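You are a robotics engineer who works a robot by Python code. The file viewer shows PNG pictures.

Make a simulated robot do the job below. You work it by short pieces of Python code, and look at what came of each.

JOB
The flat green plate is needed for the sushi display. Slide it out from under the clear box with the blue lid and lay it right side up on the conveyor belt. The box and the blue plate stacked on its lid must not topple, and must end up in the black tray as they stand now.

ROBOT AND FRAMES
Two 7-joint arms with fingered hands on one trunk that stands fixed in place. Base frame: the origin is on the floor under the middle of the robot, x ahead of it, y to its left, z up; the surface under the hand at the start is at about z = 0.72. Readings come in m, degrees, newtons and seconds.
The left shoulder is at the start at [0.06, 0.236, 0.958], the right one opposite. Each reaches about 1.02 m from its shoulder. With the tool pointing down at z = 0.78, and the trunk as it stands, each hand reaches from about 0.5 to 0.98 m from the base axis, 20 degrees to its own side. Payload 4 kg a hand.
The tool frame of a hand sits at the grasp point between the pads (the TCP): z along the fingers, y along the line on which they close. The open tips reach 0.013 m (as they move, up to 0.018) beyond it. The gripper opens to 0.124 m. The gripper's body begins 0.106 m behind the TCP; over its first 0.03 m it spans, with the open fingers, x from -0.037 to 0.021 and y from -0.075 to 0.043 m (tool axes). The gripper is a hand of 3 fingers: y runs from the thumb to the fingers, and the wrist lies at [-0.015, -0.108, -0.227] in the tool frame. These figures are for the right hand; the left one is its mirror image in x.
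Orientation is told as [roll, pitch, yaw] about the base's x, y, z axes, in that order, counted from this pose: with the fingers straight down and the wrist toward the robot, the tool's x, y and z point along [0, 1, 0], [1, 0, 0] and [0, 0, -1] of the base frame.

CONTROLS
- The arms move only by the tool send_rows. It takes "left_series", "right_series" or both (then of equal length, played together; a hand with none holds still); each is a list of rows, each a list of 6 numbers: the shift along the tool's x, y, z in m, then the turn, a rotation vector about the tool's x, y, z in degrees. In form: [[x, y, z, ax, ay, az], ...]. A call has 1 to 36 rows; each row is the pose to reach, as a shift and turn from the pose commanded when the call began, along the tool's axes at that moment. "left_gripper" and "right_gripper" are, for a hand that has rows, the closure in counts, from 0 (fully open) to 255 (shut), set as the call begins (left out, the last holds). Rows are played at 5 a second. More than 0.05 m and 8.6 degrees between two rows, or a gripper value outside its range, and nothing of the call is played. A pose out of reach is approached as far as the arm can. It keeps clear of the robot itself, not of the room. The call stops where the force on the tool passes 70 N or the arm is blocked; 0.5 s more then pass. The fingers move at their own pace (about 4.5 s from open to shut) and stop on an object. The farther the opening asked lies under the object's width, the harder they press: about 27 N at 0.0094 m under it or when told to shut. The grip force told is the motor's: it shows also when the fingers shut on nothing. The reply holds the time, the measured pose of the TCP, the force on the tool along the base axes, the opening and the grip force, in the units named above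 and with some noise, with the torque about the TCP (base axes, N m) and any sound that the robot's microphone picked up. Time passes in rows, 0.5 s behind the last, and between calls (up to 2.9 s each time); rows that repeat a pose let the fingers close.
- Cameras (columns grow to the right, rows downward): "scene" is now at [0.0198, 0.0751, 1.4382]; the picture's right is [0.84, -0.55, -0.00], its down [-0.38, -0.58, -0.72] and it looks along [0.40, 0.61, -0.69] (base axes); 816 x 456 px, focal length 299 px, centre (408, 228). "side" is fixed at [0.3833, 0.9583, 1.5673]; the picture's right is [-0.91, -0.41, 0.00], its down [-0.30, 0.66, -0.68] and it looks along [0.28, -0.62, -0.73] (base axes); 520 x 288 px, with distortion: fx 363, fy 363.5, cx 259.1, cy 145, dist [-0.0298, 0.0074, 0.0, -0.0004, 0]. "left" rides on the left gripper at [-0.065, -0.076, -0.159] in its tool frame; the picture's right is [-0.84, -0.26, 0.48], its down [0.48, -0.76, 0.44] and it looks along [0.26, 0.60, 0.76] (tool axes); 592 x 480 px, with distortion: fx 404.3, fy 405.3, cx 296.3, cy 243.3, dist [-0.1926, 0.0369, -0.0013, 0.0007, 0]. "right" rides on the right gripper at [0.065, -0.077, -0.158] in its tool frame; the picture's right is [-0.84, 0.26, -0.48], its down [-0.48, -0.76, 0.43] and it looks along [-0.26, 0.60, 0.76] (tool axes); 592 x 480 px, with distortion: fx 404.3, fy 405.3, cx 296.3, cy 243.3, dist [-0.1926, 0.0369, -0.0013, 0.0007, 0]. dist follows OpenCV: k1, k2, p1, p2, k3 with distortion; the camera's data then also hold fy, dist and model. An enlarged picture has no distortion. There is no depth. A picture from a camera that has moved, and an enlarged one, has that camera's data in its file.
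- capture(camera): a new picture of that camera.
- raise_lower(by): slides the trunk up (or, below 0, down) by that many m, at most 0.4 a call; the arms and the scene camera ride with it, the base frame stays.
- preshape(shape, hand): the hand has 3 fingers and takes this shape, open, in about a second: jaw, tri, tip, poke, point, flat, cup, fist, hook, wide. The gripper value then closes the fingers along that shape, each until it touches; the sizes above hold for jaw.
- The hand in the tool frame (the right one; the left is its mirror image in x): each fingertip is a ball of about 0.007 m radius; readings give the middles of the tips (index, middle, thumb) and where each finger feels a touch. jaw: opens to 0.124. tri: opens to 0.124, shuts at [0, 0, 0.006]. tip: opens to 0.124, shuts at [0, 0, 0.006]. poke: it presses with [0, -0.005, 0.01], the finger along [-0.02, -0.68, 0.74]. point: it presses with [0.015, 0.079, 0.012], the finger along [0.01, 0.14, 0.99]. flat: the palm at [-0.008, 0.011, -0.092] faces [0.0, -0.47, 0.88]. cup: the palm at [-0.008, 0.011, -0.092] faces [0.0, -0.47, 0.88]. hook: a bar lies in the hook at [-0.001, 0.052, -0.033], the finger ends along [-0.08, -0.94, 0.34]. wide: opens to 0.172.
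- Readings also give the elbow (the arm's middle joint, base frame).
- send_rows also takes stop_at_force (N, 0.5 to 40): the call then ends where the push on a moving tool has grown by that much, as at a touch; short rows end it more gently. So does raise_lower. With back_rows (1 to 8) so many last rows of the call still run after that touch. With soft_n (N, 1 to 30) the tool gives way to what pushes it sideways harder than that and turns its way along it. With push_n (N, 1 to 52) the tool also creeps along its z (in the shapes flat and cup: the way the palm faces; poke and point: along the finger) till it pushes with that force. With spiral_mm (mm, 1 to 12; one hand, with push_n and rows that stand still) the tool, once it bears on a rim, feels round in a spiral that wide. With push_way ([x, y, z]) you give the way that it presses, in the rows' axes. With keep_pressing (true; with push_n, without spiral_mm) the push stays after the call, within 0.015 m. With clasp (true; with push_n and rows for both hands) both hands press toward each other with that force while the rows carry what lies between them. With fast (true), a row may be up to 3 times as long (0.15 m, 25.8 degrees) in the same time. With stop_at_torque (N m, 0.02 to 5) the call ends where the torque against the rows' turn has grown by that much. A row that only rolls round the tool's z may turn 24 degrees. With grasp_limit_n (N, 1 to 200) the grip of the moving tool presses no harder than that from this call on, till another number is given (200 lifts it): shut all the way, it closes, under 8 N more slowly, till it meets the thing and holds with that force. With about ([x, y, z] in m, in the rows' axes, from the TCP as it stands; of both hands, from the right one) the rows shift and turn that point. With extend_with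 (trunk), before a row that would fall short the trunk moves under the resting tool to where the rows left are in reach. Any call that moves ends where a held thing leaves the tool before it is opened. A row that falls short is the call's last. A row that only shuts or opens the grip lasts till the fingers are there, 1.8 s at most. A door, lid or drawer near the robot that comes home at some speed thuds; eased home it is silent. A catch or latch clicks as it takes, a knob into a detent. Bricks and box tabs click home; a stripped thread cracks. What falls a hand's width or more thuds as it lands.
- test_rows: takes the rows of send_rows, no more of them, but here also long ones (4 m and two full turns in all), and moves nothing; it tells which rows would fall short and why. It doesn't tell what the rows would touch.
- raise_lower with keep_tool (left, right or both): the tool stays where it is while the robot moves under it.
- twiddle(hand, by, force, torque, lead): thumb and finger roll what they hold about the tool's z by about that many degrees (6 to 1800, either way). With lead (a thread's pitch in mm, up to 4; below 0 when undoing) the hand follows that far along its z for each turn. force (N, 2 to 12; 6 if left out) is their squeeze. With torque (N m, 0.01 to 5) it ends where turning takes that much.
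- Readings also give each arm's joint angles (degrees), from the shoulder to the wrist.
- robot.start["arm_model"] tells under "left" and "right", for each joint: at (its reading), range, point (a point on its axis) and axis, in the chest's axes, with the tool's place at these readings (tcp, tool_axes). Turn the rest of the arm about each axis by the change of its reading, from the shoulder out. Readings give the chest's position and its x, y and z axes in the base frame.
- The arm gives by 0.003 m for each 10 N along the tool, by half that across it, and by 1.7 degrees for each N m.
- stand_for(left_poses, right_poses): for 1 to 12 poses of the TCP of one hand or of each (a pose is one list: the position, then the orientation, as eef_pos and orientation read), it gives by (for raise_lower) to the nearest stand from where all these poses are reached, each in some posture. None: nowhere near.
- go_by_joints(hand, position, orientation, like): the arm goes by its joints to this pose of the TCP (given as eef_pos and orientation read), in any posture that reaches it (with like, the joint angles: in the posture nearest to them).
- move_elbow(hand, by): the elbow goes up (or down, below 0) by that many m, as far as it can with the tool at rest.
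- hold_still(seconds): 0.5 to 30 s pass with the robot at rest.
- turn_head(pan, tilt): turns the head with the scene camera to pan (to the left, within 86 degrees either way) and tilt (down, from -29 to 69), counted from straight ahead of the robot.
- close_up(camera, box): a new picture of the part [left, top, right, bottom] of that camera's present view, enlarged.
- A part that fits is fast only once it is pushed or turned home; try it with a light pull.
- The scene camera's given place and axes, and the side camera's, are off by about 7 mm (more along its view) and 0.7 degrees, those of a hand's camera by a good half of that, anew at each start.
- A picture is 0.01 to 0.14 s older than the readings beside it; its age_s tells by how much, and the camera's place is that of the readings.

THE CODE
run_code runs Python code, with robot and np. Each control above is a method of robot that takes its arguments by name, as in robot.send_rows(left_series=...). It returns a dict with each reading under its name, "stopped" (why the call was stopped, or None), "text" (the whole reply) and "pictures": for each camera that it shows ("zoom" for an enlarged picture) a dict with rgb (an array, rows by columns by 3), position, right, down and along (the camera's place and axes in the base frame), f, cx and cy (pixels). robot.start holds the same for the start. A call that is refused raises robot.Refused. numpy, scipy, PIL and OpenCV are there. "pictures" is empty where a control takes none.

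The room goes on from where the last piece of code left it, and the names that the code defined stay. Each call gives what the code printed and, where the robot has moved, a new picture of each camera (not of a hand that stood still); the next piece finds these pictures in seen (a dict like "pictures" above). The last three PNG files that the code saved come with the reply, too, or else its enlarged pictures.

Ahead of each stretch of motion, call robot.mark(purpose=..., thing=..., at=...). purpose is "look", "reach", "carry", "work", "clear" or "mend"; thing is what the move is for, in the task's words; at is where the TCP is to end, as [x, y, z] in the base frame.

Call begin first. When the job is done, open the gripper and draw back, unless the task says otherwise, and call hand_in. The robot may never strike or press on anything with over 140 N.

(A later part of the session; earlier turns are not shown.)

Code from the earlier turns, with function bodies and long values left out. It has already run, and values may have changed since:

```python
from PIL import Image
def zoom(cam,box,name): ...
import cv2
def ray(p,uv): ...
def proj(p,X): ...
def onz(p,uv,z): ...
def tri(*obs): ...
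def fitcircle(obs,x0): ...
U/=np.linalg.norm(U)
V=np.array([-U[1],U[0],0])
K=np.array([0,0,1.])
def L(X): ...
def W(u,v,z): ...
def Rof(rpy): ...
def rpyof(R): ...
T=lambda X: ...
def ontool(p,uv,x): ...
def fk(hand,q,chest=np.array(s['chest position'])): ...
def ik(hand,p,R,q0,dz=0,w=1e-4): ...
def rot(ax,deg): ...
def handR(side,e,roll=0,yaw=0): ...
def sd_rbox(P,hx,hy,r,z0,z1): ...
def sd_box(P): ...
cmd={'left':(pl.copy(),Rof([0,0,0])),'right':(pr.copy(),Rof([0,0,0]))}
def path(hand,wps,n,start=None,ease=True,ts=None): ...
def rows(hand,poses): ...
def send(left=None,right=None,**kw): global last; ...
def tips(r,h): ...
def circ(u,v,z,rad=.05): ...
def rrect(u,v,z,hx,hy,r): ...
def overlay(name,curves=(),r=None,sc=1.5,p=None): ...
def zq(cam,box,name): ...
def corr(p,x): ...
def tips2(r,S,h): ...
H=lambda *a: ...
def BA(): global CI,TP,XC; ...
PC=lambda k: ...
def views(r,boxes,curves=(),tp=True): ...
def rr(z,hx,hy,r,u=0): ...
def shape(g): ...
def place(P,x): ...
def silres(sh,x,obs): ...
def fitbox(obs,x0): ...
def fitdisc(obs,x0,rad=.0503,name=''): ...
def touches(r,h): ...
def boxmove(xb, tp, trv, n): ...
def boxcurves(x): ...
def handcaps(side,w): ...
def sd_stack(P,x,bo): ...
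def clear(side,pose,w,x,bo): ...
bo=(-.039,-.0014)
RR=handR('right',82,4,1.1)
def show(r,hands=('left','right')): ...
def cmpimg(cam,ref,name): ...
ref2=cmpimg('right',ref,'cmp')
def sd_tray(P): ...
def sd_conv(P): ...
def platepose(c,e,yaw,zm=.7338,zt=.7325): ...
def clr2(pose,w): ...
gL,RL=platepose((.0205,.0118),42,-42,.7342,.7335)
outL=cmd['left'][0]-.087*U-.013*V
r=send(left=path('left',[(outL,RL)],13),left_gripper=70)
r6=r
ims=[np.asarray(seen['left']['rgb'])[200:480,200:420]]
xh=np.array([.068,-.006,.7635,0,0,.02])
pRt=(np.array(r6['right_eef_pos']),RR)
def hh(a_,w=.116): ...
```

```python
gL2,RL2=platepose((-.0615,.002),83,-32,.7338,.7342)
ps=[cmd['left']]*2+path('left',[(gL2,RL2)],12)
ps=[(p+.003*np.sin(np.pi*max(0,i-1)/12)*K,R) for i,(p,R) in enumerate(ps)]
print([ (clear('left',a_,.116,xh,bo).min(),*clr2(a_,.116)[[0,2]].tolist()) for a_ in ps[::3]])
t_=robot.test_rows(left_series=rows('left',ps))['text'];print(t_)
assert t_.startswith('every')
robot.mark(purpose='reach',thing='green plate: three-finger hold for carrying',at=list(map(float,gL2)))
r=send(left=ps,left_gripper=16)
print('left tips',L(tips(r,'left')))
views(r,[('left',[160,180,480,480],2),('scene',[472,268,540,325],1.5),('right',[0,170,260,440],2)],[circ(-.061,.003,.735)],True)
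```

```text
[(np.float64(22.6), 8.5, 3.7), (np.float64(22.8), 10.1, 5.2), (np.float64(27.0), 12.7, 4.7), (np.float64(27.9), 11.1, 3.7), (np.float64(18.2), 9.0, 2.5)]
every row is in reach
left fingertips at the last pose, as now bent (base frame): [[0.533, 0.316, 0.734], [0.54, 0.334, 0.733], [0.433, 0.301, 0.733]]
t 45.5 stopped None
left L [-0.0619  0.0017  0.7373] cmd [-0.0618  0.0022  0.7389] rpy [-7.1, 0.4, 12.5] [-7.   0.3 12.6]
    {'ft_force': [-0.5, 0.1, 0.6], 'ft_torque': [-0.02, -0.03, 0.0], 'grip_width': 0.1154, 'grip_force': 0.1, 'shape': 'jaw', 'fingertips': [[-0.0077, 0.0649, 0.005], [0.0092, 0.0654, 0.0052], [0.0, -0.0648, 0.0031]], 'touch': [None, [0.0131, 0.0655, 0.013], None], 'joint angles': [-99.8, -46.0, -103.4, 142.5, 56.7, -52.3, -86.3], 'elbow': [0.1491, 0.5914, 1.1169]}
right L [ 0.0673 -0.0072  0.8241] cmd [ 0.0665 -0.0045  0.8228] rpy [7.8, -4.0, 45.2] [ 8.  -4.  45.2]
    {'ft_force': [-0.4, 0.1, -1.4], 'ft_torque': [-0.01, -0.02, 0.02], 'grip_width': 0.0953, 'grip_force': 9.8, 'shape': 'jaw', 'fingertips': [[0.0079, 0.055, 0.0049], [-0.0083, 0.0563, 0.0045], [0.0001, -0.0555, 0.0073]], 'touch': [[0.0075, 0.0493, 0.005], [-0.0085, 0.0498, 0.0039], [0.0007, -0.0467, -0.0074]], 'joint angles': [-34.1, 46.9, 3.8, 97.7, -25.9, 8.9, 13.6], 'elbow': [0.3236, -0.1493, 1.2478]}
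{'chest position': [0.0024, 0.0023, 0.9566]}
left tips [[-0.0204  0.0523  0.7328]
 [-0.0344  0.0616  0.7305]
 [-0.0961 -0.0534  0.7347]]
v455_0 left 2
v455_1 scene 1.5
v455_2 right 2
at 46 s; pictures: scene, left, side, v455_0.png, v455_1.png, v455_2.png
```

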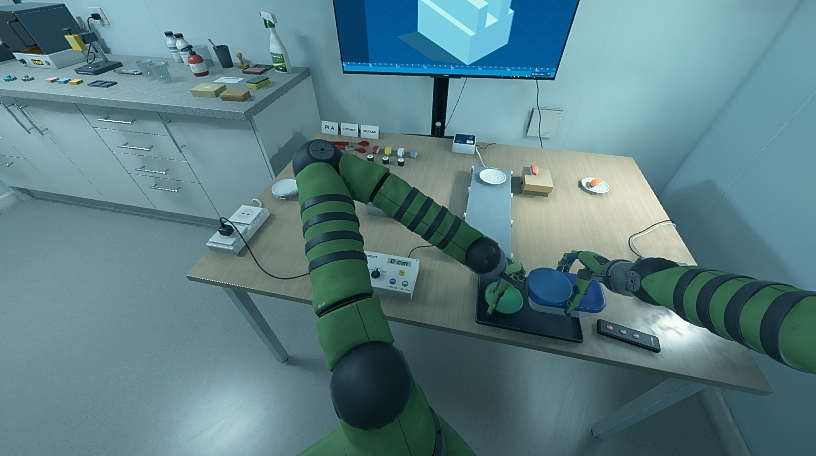

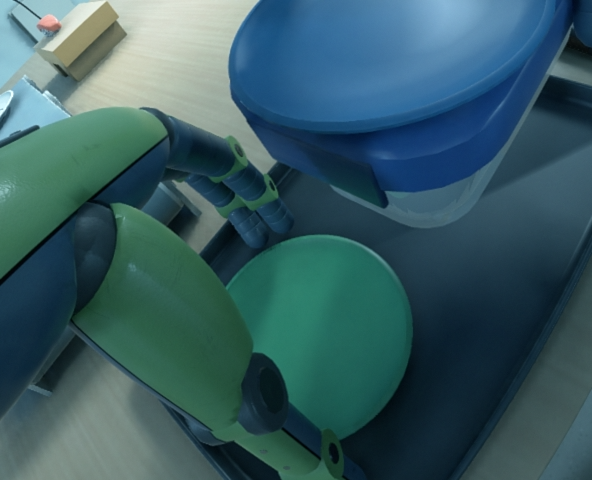

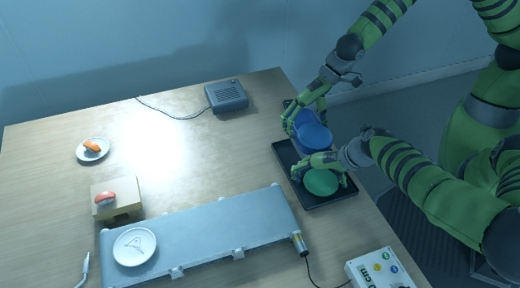

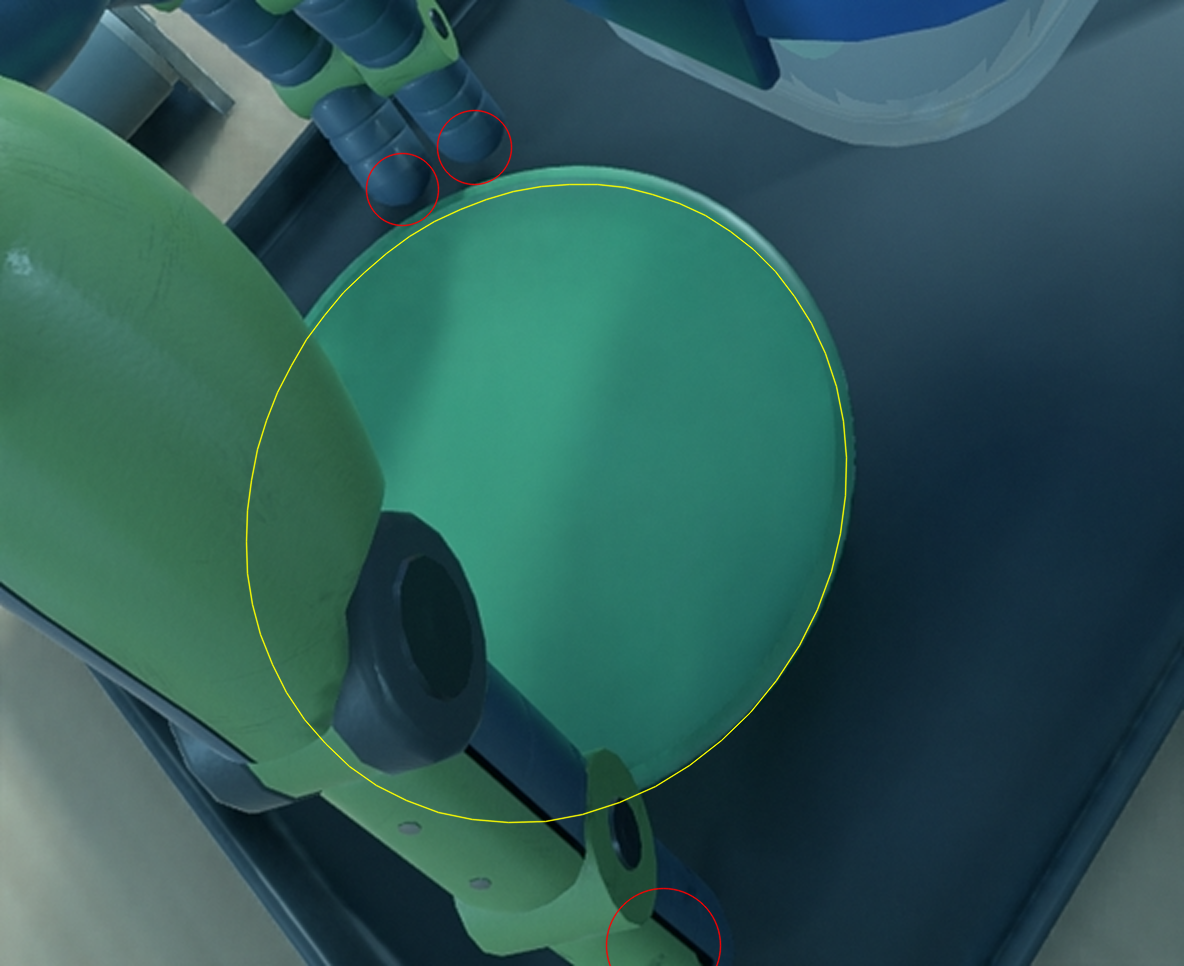

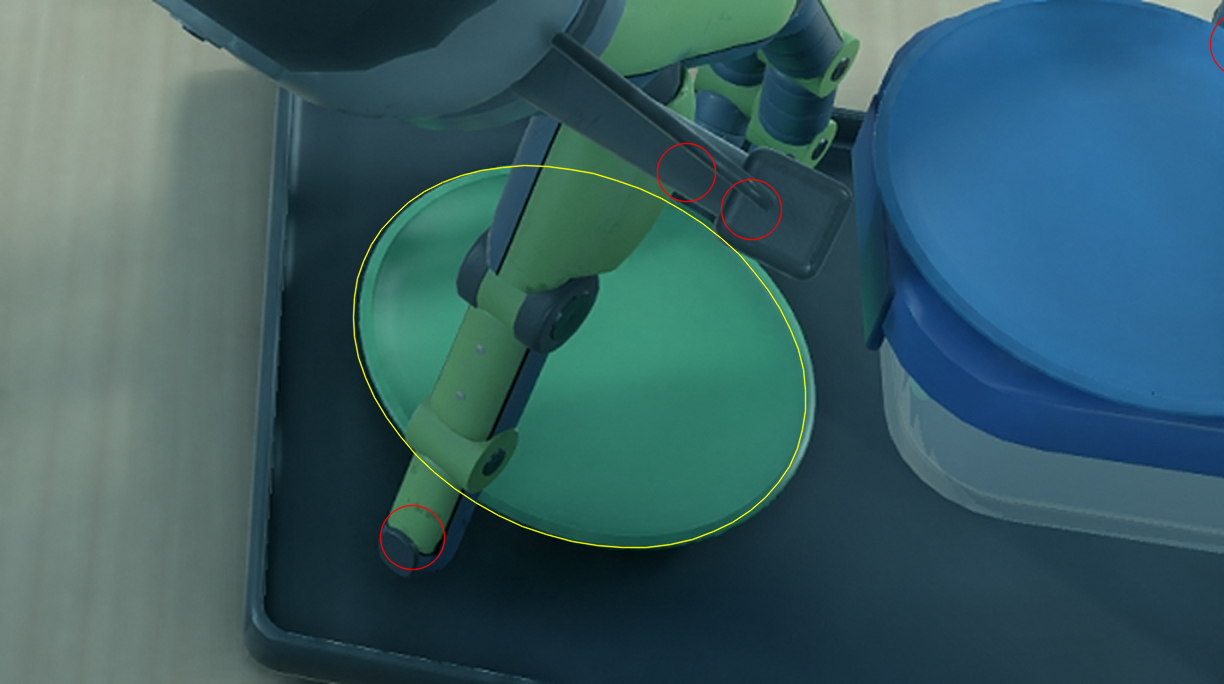

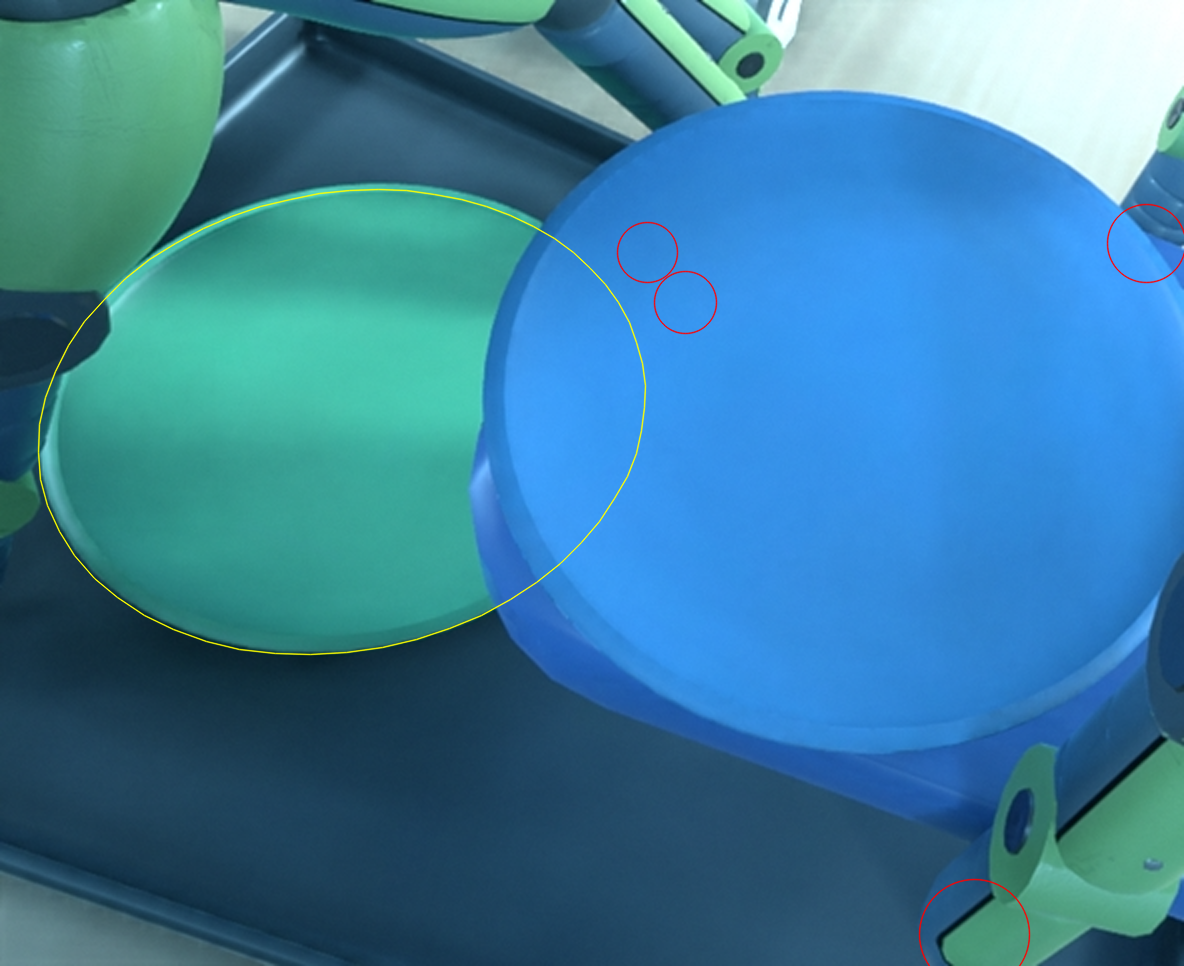

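```python
g3=cmd['left'][0]+.0018*U+.001*V+.0012*K
r=send(left=[(g3,RL2)]*6,left_gripper=62,grasp_limit_n=6)
print('left tips',L(tips(r,'left')))
if 'left_touch' in r: print('touch',touches(r,'left'))
views(r,[('left',[160,180,480,480],2),('scene',[472,268,540,325],1.5)],[circ(-.0595,.004,.735)],True)
_=cmpimg('right',ref2,'cmp')
```

```text
t 47.3 stopped None
left L [-0.059   0.0032  0.7399] cmd [-0.06    0.0032  0.7401] rpy [-7.1, 0.4, 12.5] [-7.   0.3 12.6]
    {'ft_force': [0.0, 0.0, -0.1], 'mean force': [0.03, 0.08, -0.12], 'ft_torque': [-0.01, 0.01, 0.0], 'grip_width': 0.0951, 'grip_force': 4.6, 'shape': 'jaw', 'fingertips': [[-0.0081, 0.0544, 0.0051], [0.0086, 0.0546, 0.0049], [0.0, -0.0556, 0.0035]], 'touch': [[-0.0076, 0.0472, 0.0055], [0.0084, 0.0496, 0.005], [-0.0011, -0.0494, 0.0042]], 'joint angles': [-100.3, -45.9, -103.4, 142.3, 57.0, -52.4, -86.4], 'elbow': [0.1496, 0.5927, 1.1137]}
right L [ 0.0672 -0.0071  0.8242] cmd [ 0.0665 -0.0045  0.8228] rpy [7.8, -4.0, 45.2] [ 8.  -4.  45.2]
    {'ft_force': [-0.3, 0.6, -1.9], 'mean force': [0.04, -0.28, -1.4], 'ft_torque': [0.01, 0.01, 0.01], 'grip_width': 0.0953, 'grip_force': 9.3, 'shape': 'jaw', 'fingertips': [[0.0079, 0.055, 0.0049], [-0.0083, 0.0563, 0.0045], [-0.0005, -0.0563, 0.0063]], 'touch': [[0.0083, 0.0501, 0.0048], [-0.0089, 0.0501, 0.0047], [-0.0005, -0.0472, -0.007]], 'joint angles': [-34.1, 46.9, 3.8, 97.7, -25.9, 8.9, 13.6], 'elbow': [0.3236, -0.1493, 1.2478]}
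{'chest position': [0.0024, 0.0023, 0.9566]}
left tips [[-0.0228  0.0447  0.7355]
 [-0.0367  0.0536  0.7336]
 [-0.0883 -0.0441  0.7368]]
touch [[-0.027   0.0388  0.7351]
 [-0.0392  0.0493  0.7336]
 [-0.084  -0.0395  0.7362]]
v473_0 left 2
v473_1 scene 1.5
at 47 s; pictures: scene, left, side, v473_0.png, v473_1.png, cmp.png
```

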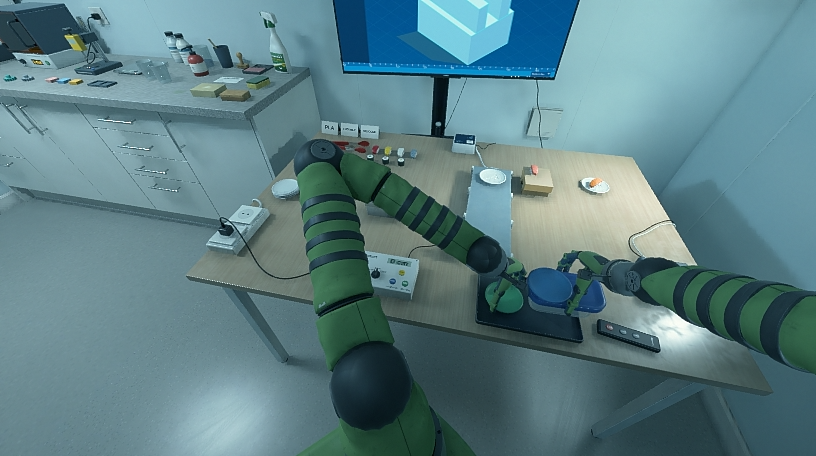

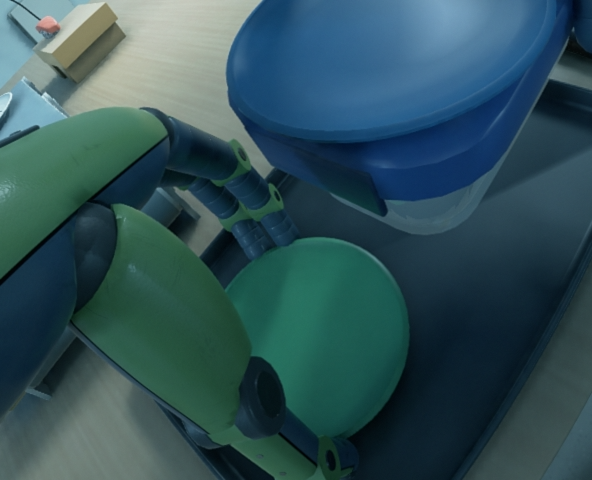

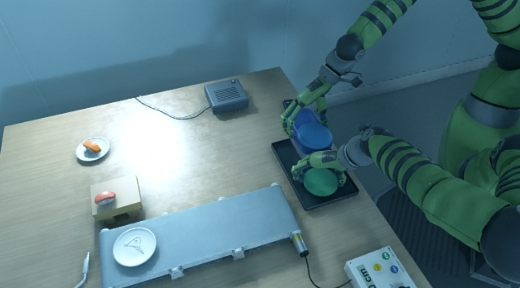

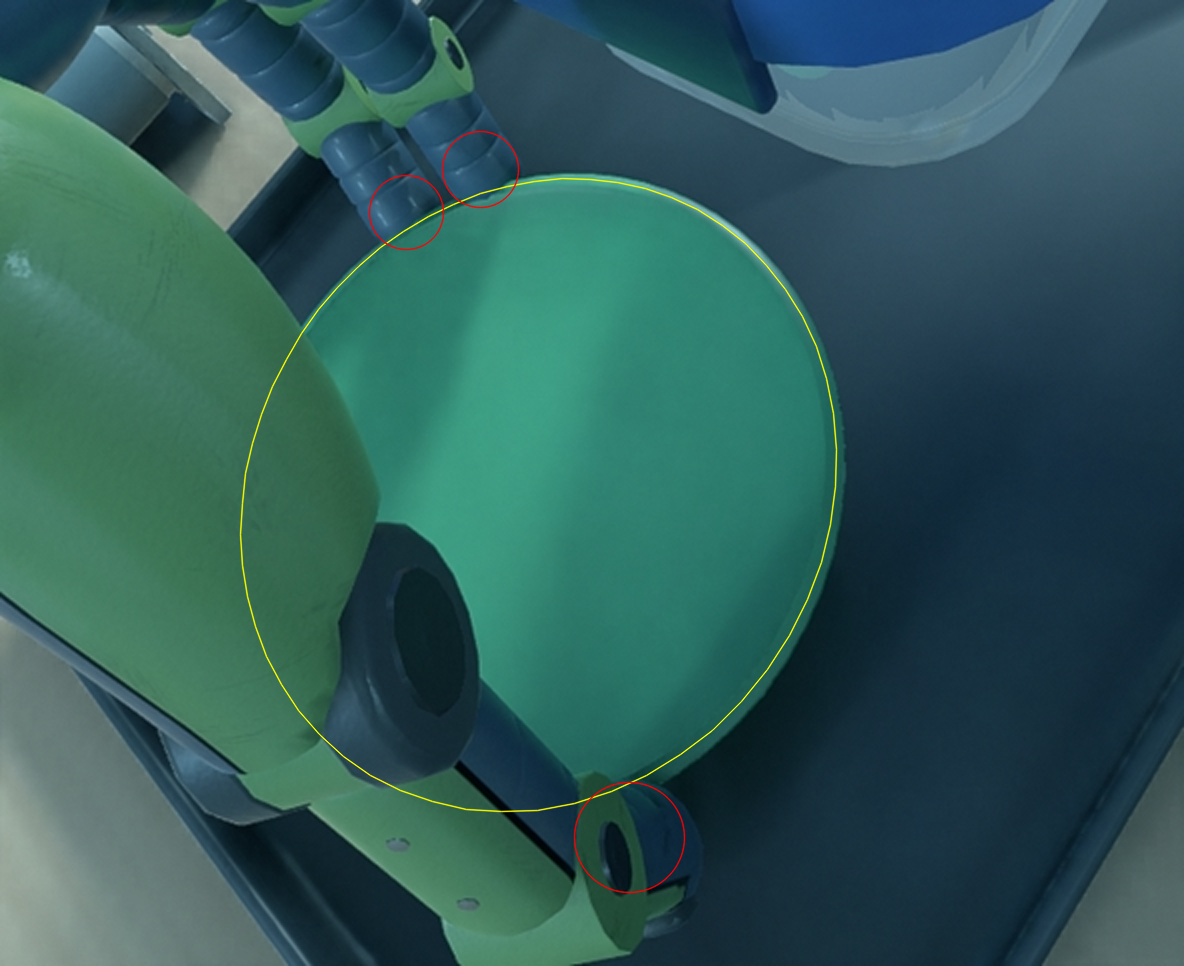

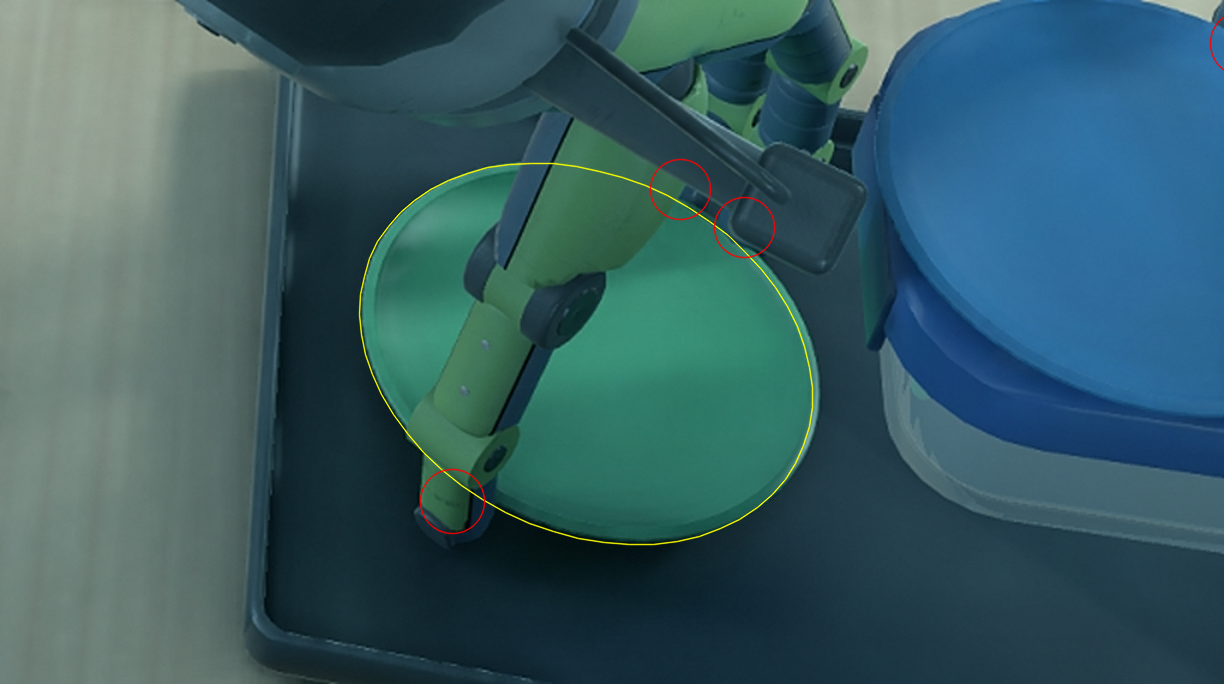

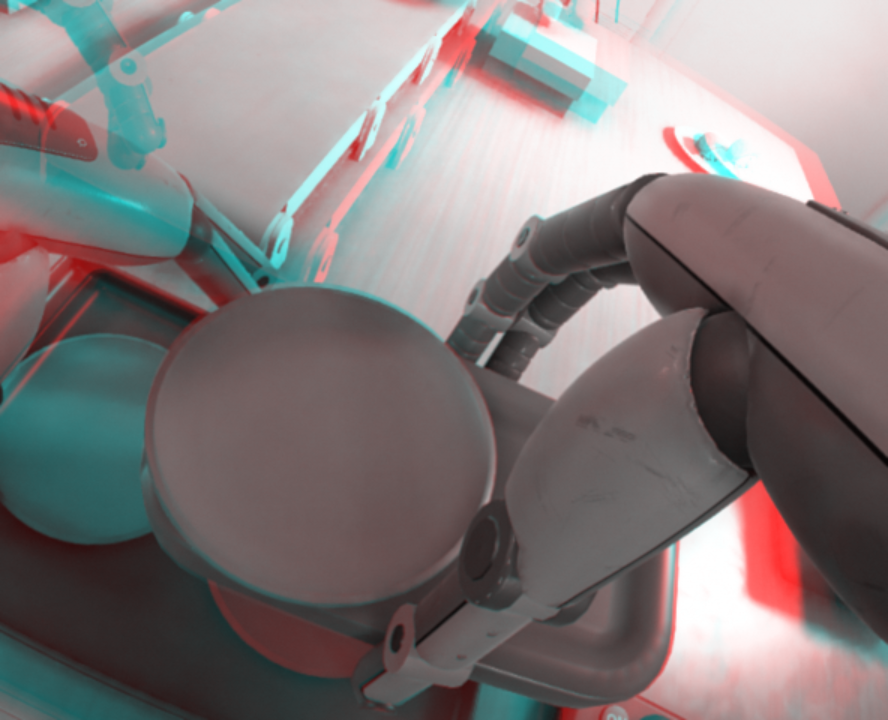

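```python
for z in (0.760,0.763,0.766):
    print(z,[[L(onz(PC(k),uv,z))[:2].round(3).tolist() for uv in pts] for k,pts in (('d1',[(288,330),(309,200),(467,330),(467,200)]),('d2',[(400,175),(270,212),(350,79),(240,109)]),('d3',[(350,313),(190,247),(450,112),(370,97)]),('s4',H((380,113),(690,190),(740,70))))])
refL=np.asarray(seen['left']['rgb']).copy()
robot.mark(purpose='carry',thing='green plate to the conveyor belt',at=list(map(float,W(-.113,.245,.781))))
r=send(left=path('left',[(g3+.008*K-.004*U,RL2),(g3+.02*K-.014*U,RL2)],6))
views(r,[('scene',[465,255,545,325],1.5)],[circ(-.0735,.004,.755)],False)
refL2=cmpimg('left',refL,'cmp')
```

```text
0.76 [[[-0.19, 0.167], [-0.186, 0.344], [-0.041, 0.2], [-0.037, 0.378]], [[-0.193, 0.205], [-0.186, 0.362], [-0.042, 0.216], [-0.038, 0.363]], [[-0.192, 0.195], [-0.19, 0.348], [-0.04, 0.185], [-0.04, 0.252]], [[-0.193, 0.205], [-0.043, 0.16], [-0.044, 0.231]]]
0.763 [[[-0.19, 0.164], [-0.186, 0.341], [-0.042, 0.197], [-0.038, 0.374]], [[-0.195, 0.206], [-0.188, 0.362], [-0.044, 0.217], [-0.041, 0.363]], [[-0.192, 0.193], [-0.19, 0.345], [-0.041, 0.183], [-0.041, 0.25]], [[-0.19, 0.201], [-0.041, 0.157], [-0.042, 0.227]]]
0.766 [[[-0.19, 0.161], [-0.186, 0.337], [-0.043, 0.194], [-0.039, 0.37]], [[-0.196, 0.206], [-0.189, 0.362], [-0.046, 0.218], [-0.043, 0.363]], [[-0.193, 0.191], [-0.19, 0.342], [-0.043, 0.182], [-0.042, 0.247]], [[-0.186, 0.197], [-0.04, 0.154], [-0.04, 0.223]]]
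t 49.1 stopped None
left L [-0.0725  0.0029  0.7596] cmd [-0.074   0.0032  0.7601] rpy [-7.1, 0.4, 12.4] [-7.   0.3 12.6]
    {'ft_force': [0.6, 0.4, -0.4], 'ft_torque': [0.01, 0.0, -0.01], 'grip_width': 0.0949, 'grip_force': 2.6, 'shape': 'jaw', 'fingertips': [[-0.0081, 0.0544, 0.0051], [0.0087, 0.0534, 0.0042], [0.0005, -0.0565, 0.0039]], 'touch': [[-0.0074, 0.0479, 0.0053], [0.0069, 0.0493, 0.0029], [-0.0009, -0.0487, 0.0041]], 'joint angles': [-95.7, -41.9, -99.2, 143.0, 61.1, -49.0, -88.5], 'elbow': [0.1269, 0.5846, 1.1434]}
right L [ 0.0672 -0.0071  0.8241] cmd [ 0.0665 -0.0045  0.8228] rpy [7.8, -4.0, 45.2] [ 8.  -4.  45.2]
    {'ft_force': [-0.1, -0.9, -0.6], 'ft_torque': [0.0, 0.01, -0.02], 'grip_width': 0.0954, 'grip_force': 10.1, 'shape': 'jaw', 'fingertips': [[0.0079, 0.055, 0.0049], [-0.0083, 0.0563, 0.0045], [-0.0005, -0.0562, 0.0071]], 'touch': [[0.0085, 0.05, 0.0055], [-0.009, 0.0507, 0.0052], [-0.0003, -0.047, -0.0069]], 'joint angles': [-34.1, 46.9, 3.8, 97.7, -25.9, 8.9, 13.6], 'elbow': [0.3236, -0.1493, 1.2478]}
{'chest position': [0.0024, 0.0023, 0.9566]}
v491_0 scene 1.5
at 49 s; pictures: scene, left, side, v491_0.png, cmp.png
```

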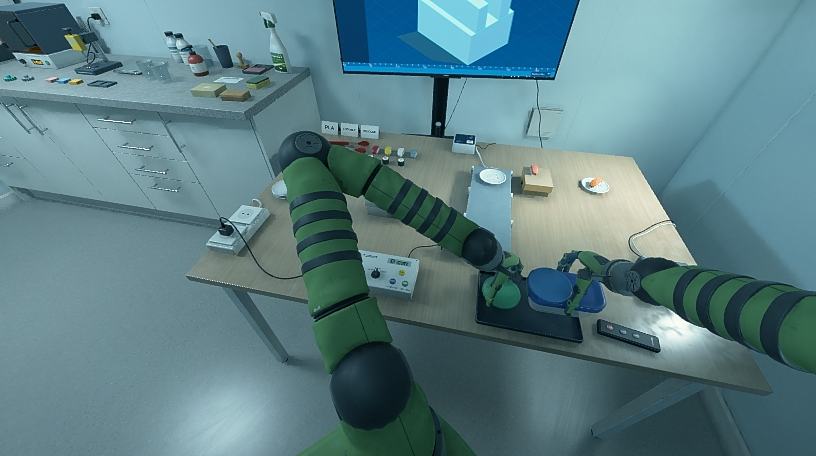

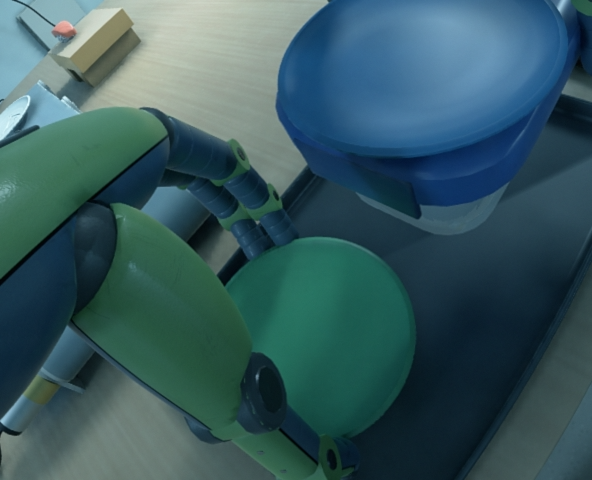

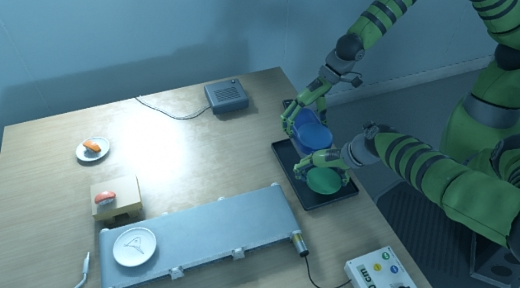

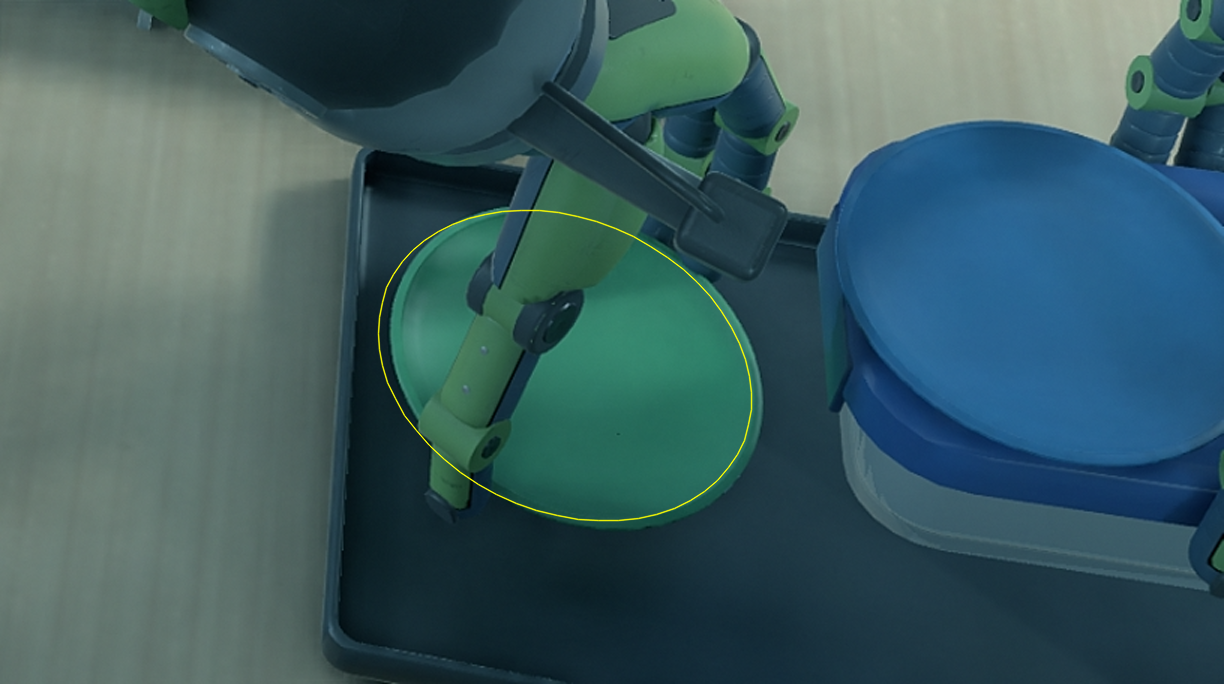

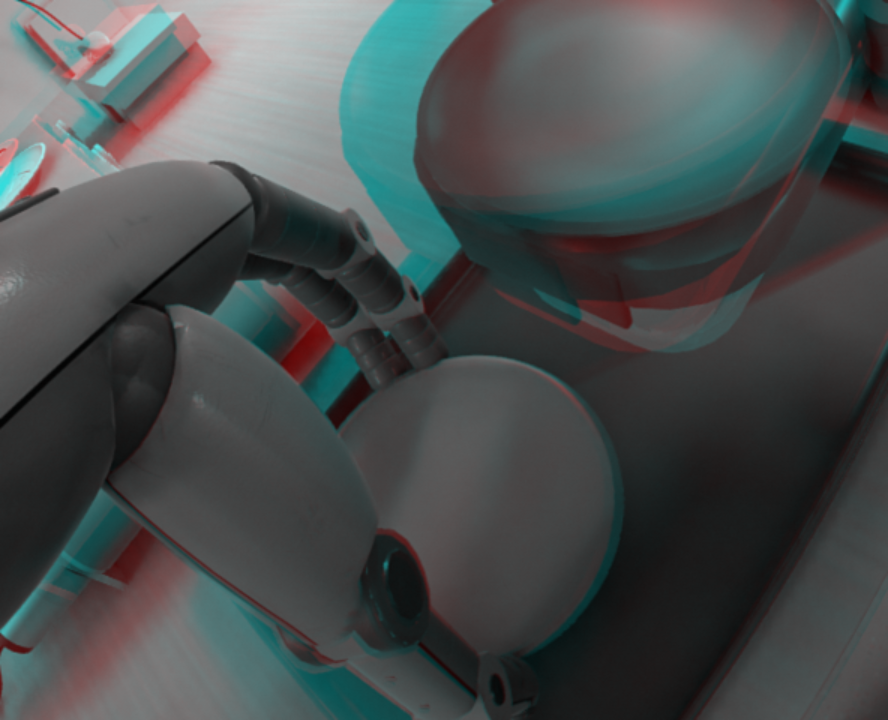

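```python
refL3=cmpimg('left',refL2,'cmp')
views(r,[('left',[300,390,390,480],1.5),('right',[0,250,160,400],1.5)],[],False)
p0=cmd['left'][0];RB=rot(K,10)@RL2
tB=W(-.116,.235,.740+.0405)
pL=path('left',[(W(-.098,.022,.792),rot(K,2)@RL2),(W(-.112,.09,.802),rot(K,5)@RL2),(W(-.116,.20,.799),rot(K,9)@RL2),(tB+.007*K,RB)],17)
for a_ in pL[::2]:
    c_=L(a_[0]);pp=L(circ(c_[0]+.003,c_[1],c_[2]-.005));pf=L(circ(c_[0]+.003,c_[1],c_[2]-.0175,.035))
    print(c_,clear('left',a_,.095,xh,bo).min(),clr2(a_,.095),'plate-box',sd_stack(pp,xh,bo).min().round(3),'plate-belt',sd_conv(pf).min().round(3),hh(a_))
print(robot.test_rows(left_series=rows('left',pL))['text'])
```

```text
v491_0 left 1.5
v491_1 right 1.5
[-0.0754  0.0039  0.7622] 27.6 [23.  45.5 22.5] plate-box 0.018 plate-belt 0.083 70
[-0.0851  0.0101  0.7778] 39.5 [30.5 43.5 38.1] plate-box 0.026 plate-belt 0.077 73
[-0.1015  0.0266  0.7938] 63.0 [41.4 39.4 54.2] plate-box 0.042 plate-belt 0.061 87
[-0.1101  0.0689  0.8011] 99.8 [51.  18.  61.4] plate-box 0.056 plate-belt 0.025 105
[-0.1145  0.1176  0.8018] 122.6 [52.1 18.7 62.2] plate-box 0.085 plate-belt 0.018 132
[-0.1158  0.1643  0.8007] 144.9 [59.4 17.6 61.1] plate-box 0.119 plate-belt 0.017 156
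[-0.116   0.2023  0.7988] 158.7 [81.4 15.7 59.2] plate-box 0.149 plate-belt 0.015 168
[-0.1161  0.2266  0.7911] 166.2 [96.8  7.9 51.4] plate-box 0.171 plate-belt 0.008 174
[-0.116   0.235   0.7875] 168.5 [102.6   4.4  47.9] plate-box 0.179 plate-belt 0.004 176
every row is in reach
left fingertips at the last pose, as now bent (base frame): [[0.663, 0.528, 0.783], [0.657, 0.544, 0.782], [0.559, 0.493, 0.783]]
at 49 s; pictures: scene, side, cmp.png, v491_0.png, v491_1.png
```

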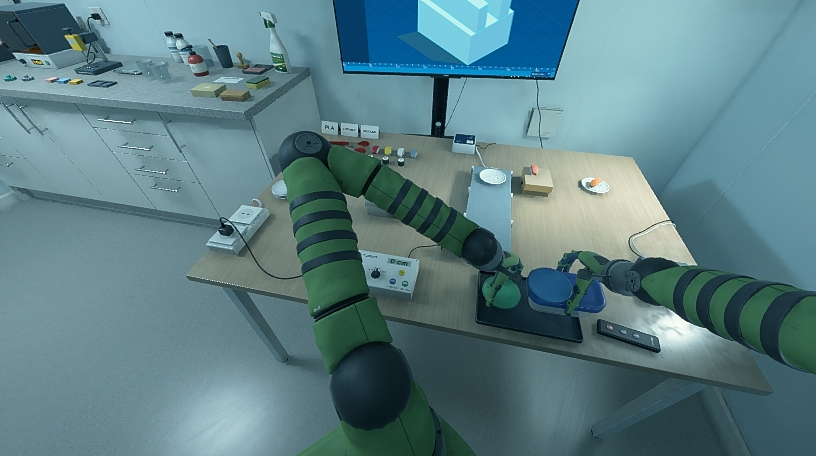

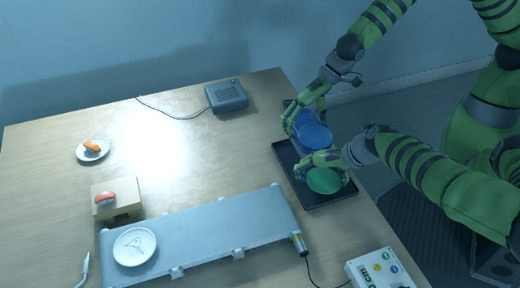

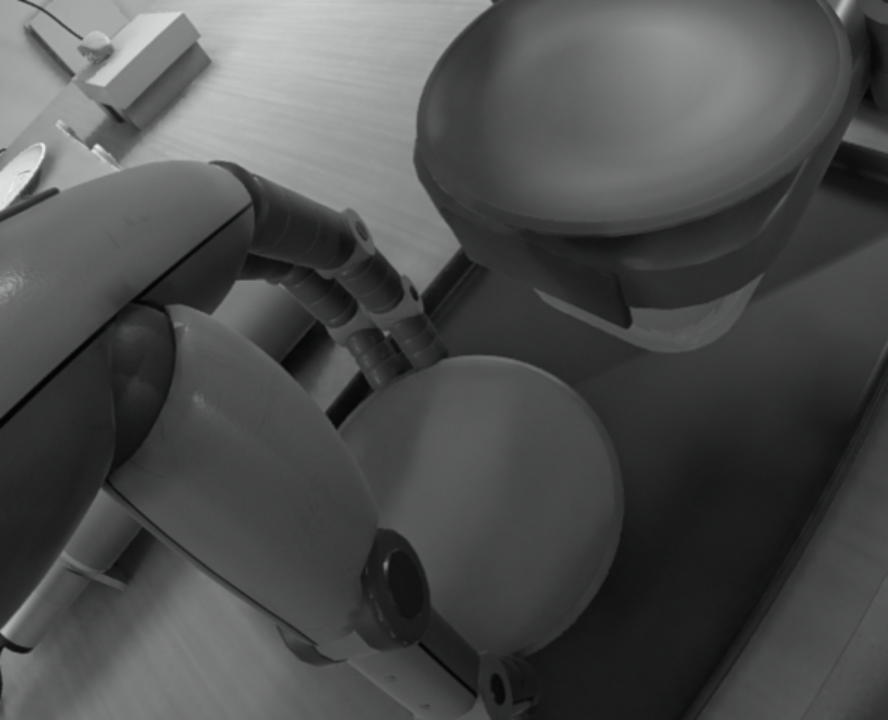

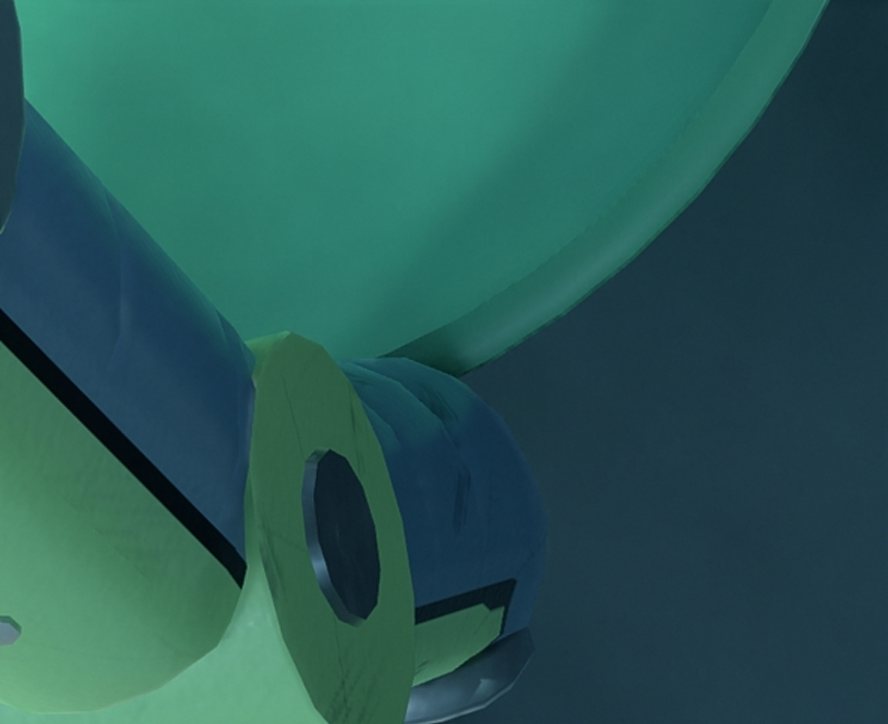

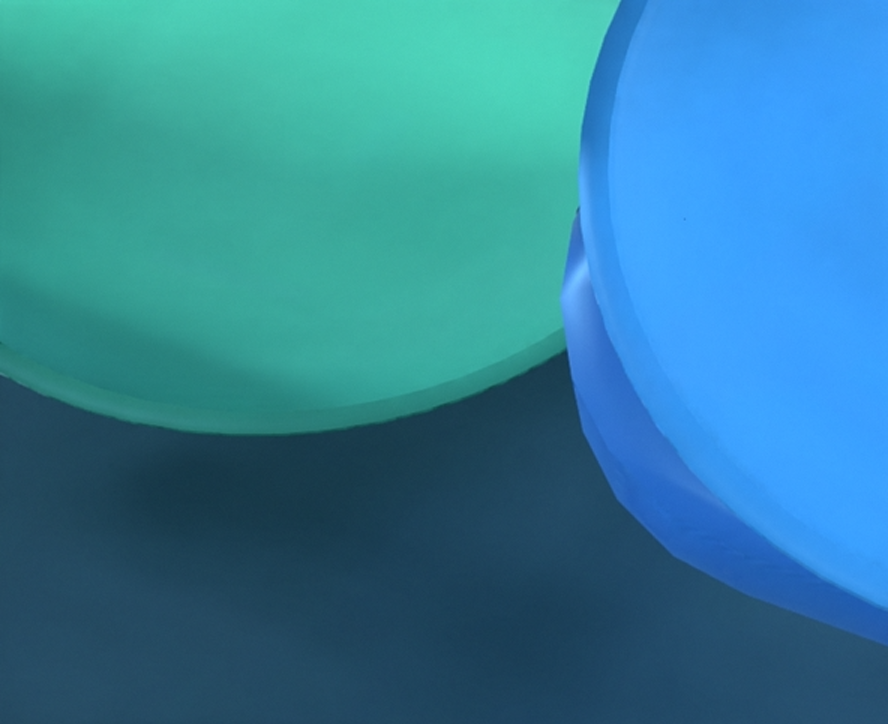

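```python
r=robot.hold_still(seconds=1.0);show(r)
refL4=cmpimg('left',refL3,'cmp')
views(r,[('left',[160,180,480,480],2),('scene',[472,262,540,320],1.5)],[],False)
```

```text
t 50.1 stopped None
left L [-0.0727  0.0028  0.7596] cmd [-0.074   0.0032  0.7601] rpy [-7.1, 0.4, 12.5] [-7.   0.3 12.6]
    {'ft_force': [0.1, -0.5, -0.9], 'mean force': [-0.05, 0.12, -0.29], 'ft_torque': [-0.02, 0.03, 0.01], 'grip_width': 0.0948, 'grip_force': 2.3, 'shape': 'jaw', 'fingertips': [[-0.0081, 0.0544, 0.0051], [0.0087, 0.0534, 0.0042], [-0.0004, -0.0554, 0.004]], 'touch': [[-0.0073, 0.0489, 0.0052], [0.007, 0.0487, 0.0031], [-0.0003, -0.0489, 0.004]], 'joint angles': [-95.6, -41.9, -99.2, 143.1, 61.0, -48.9, -88.5], 'elbow': [0.1269, 0.5846, 1.1434]}
right L [ 0.0672 -0.0071  0.8242] cmd [ 0.0665 -0.0045  0.8228] rpy [7.8, -4.0, 45.2] [ 8.  -4.  45.2]
    {'ft_force': [-0.5, 0.2, -2.1], 'mean force': [0.13, -0.16, -1.29], 'ft_torque': [0.0, 0.03, 0.01], 'grip_width': 0.0954, 'grip_force': 9.7, 'shape': 'jaw', 'fingertips': [[0.0079, 0.055, 0.0049], [-0.0083, 0.0563, 0.0045], [-0.0005, -0.0562, 0.0071]], 'touch': [[0.0075, 0.0512, 0.005], [-0.0083, 0.0513, 0.0052], [0.0005, -0.0471, -0.0073]], 'joint angles': [-34.1, 46.9, 3.8, 97.7, -25.9, 8.9, 13.6], 'elbow': [0.3236, -0.1493, 1.2478]}
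{'chest position': [0.0024, 0.0023, 0.9566]}
v501_0 left 2
v501_1 scene 1.5
at 50 s; pictures: scene, side, cmp.png, v501_0.png, v501_1.png
```

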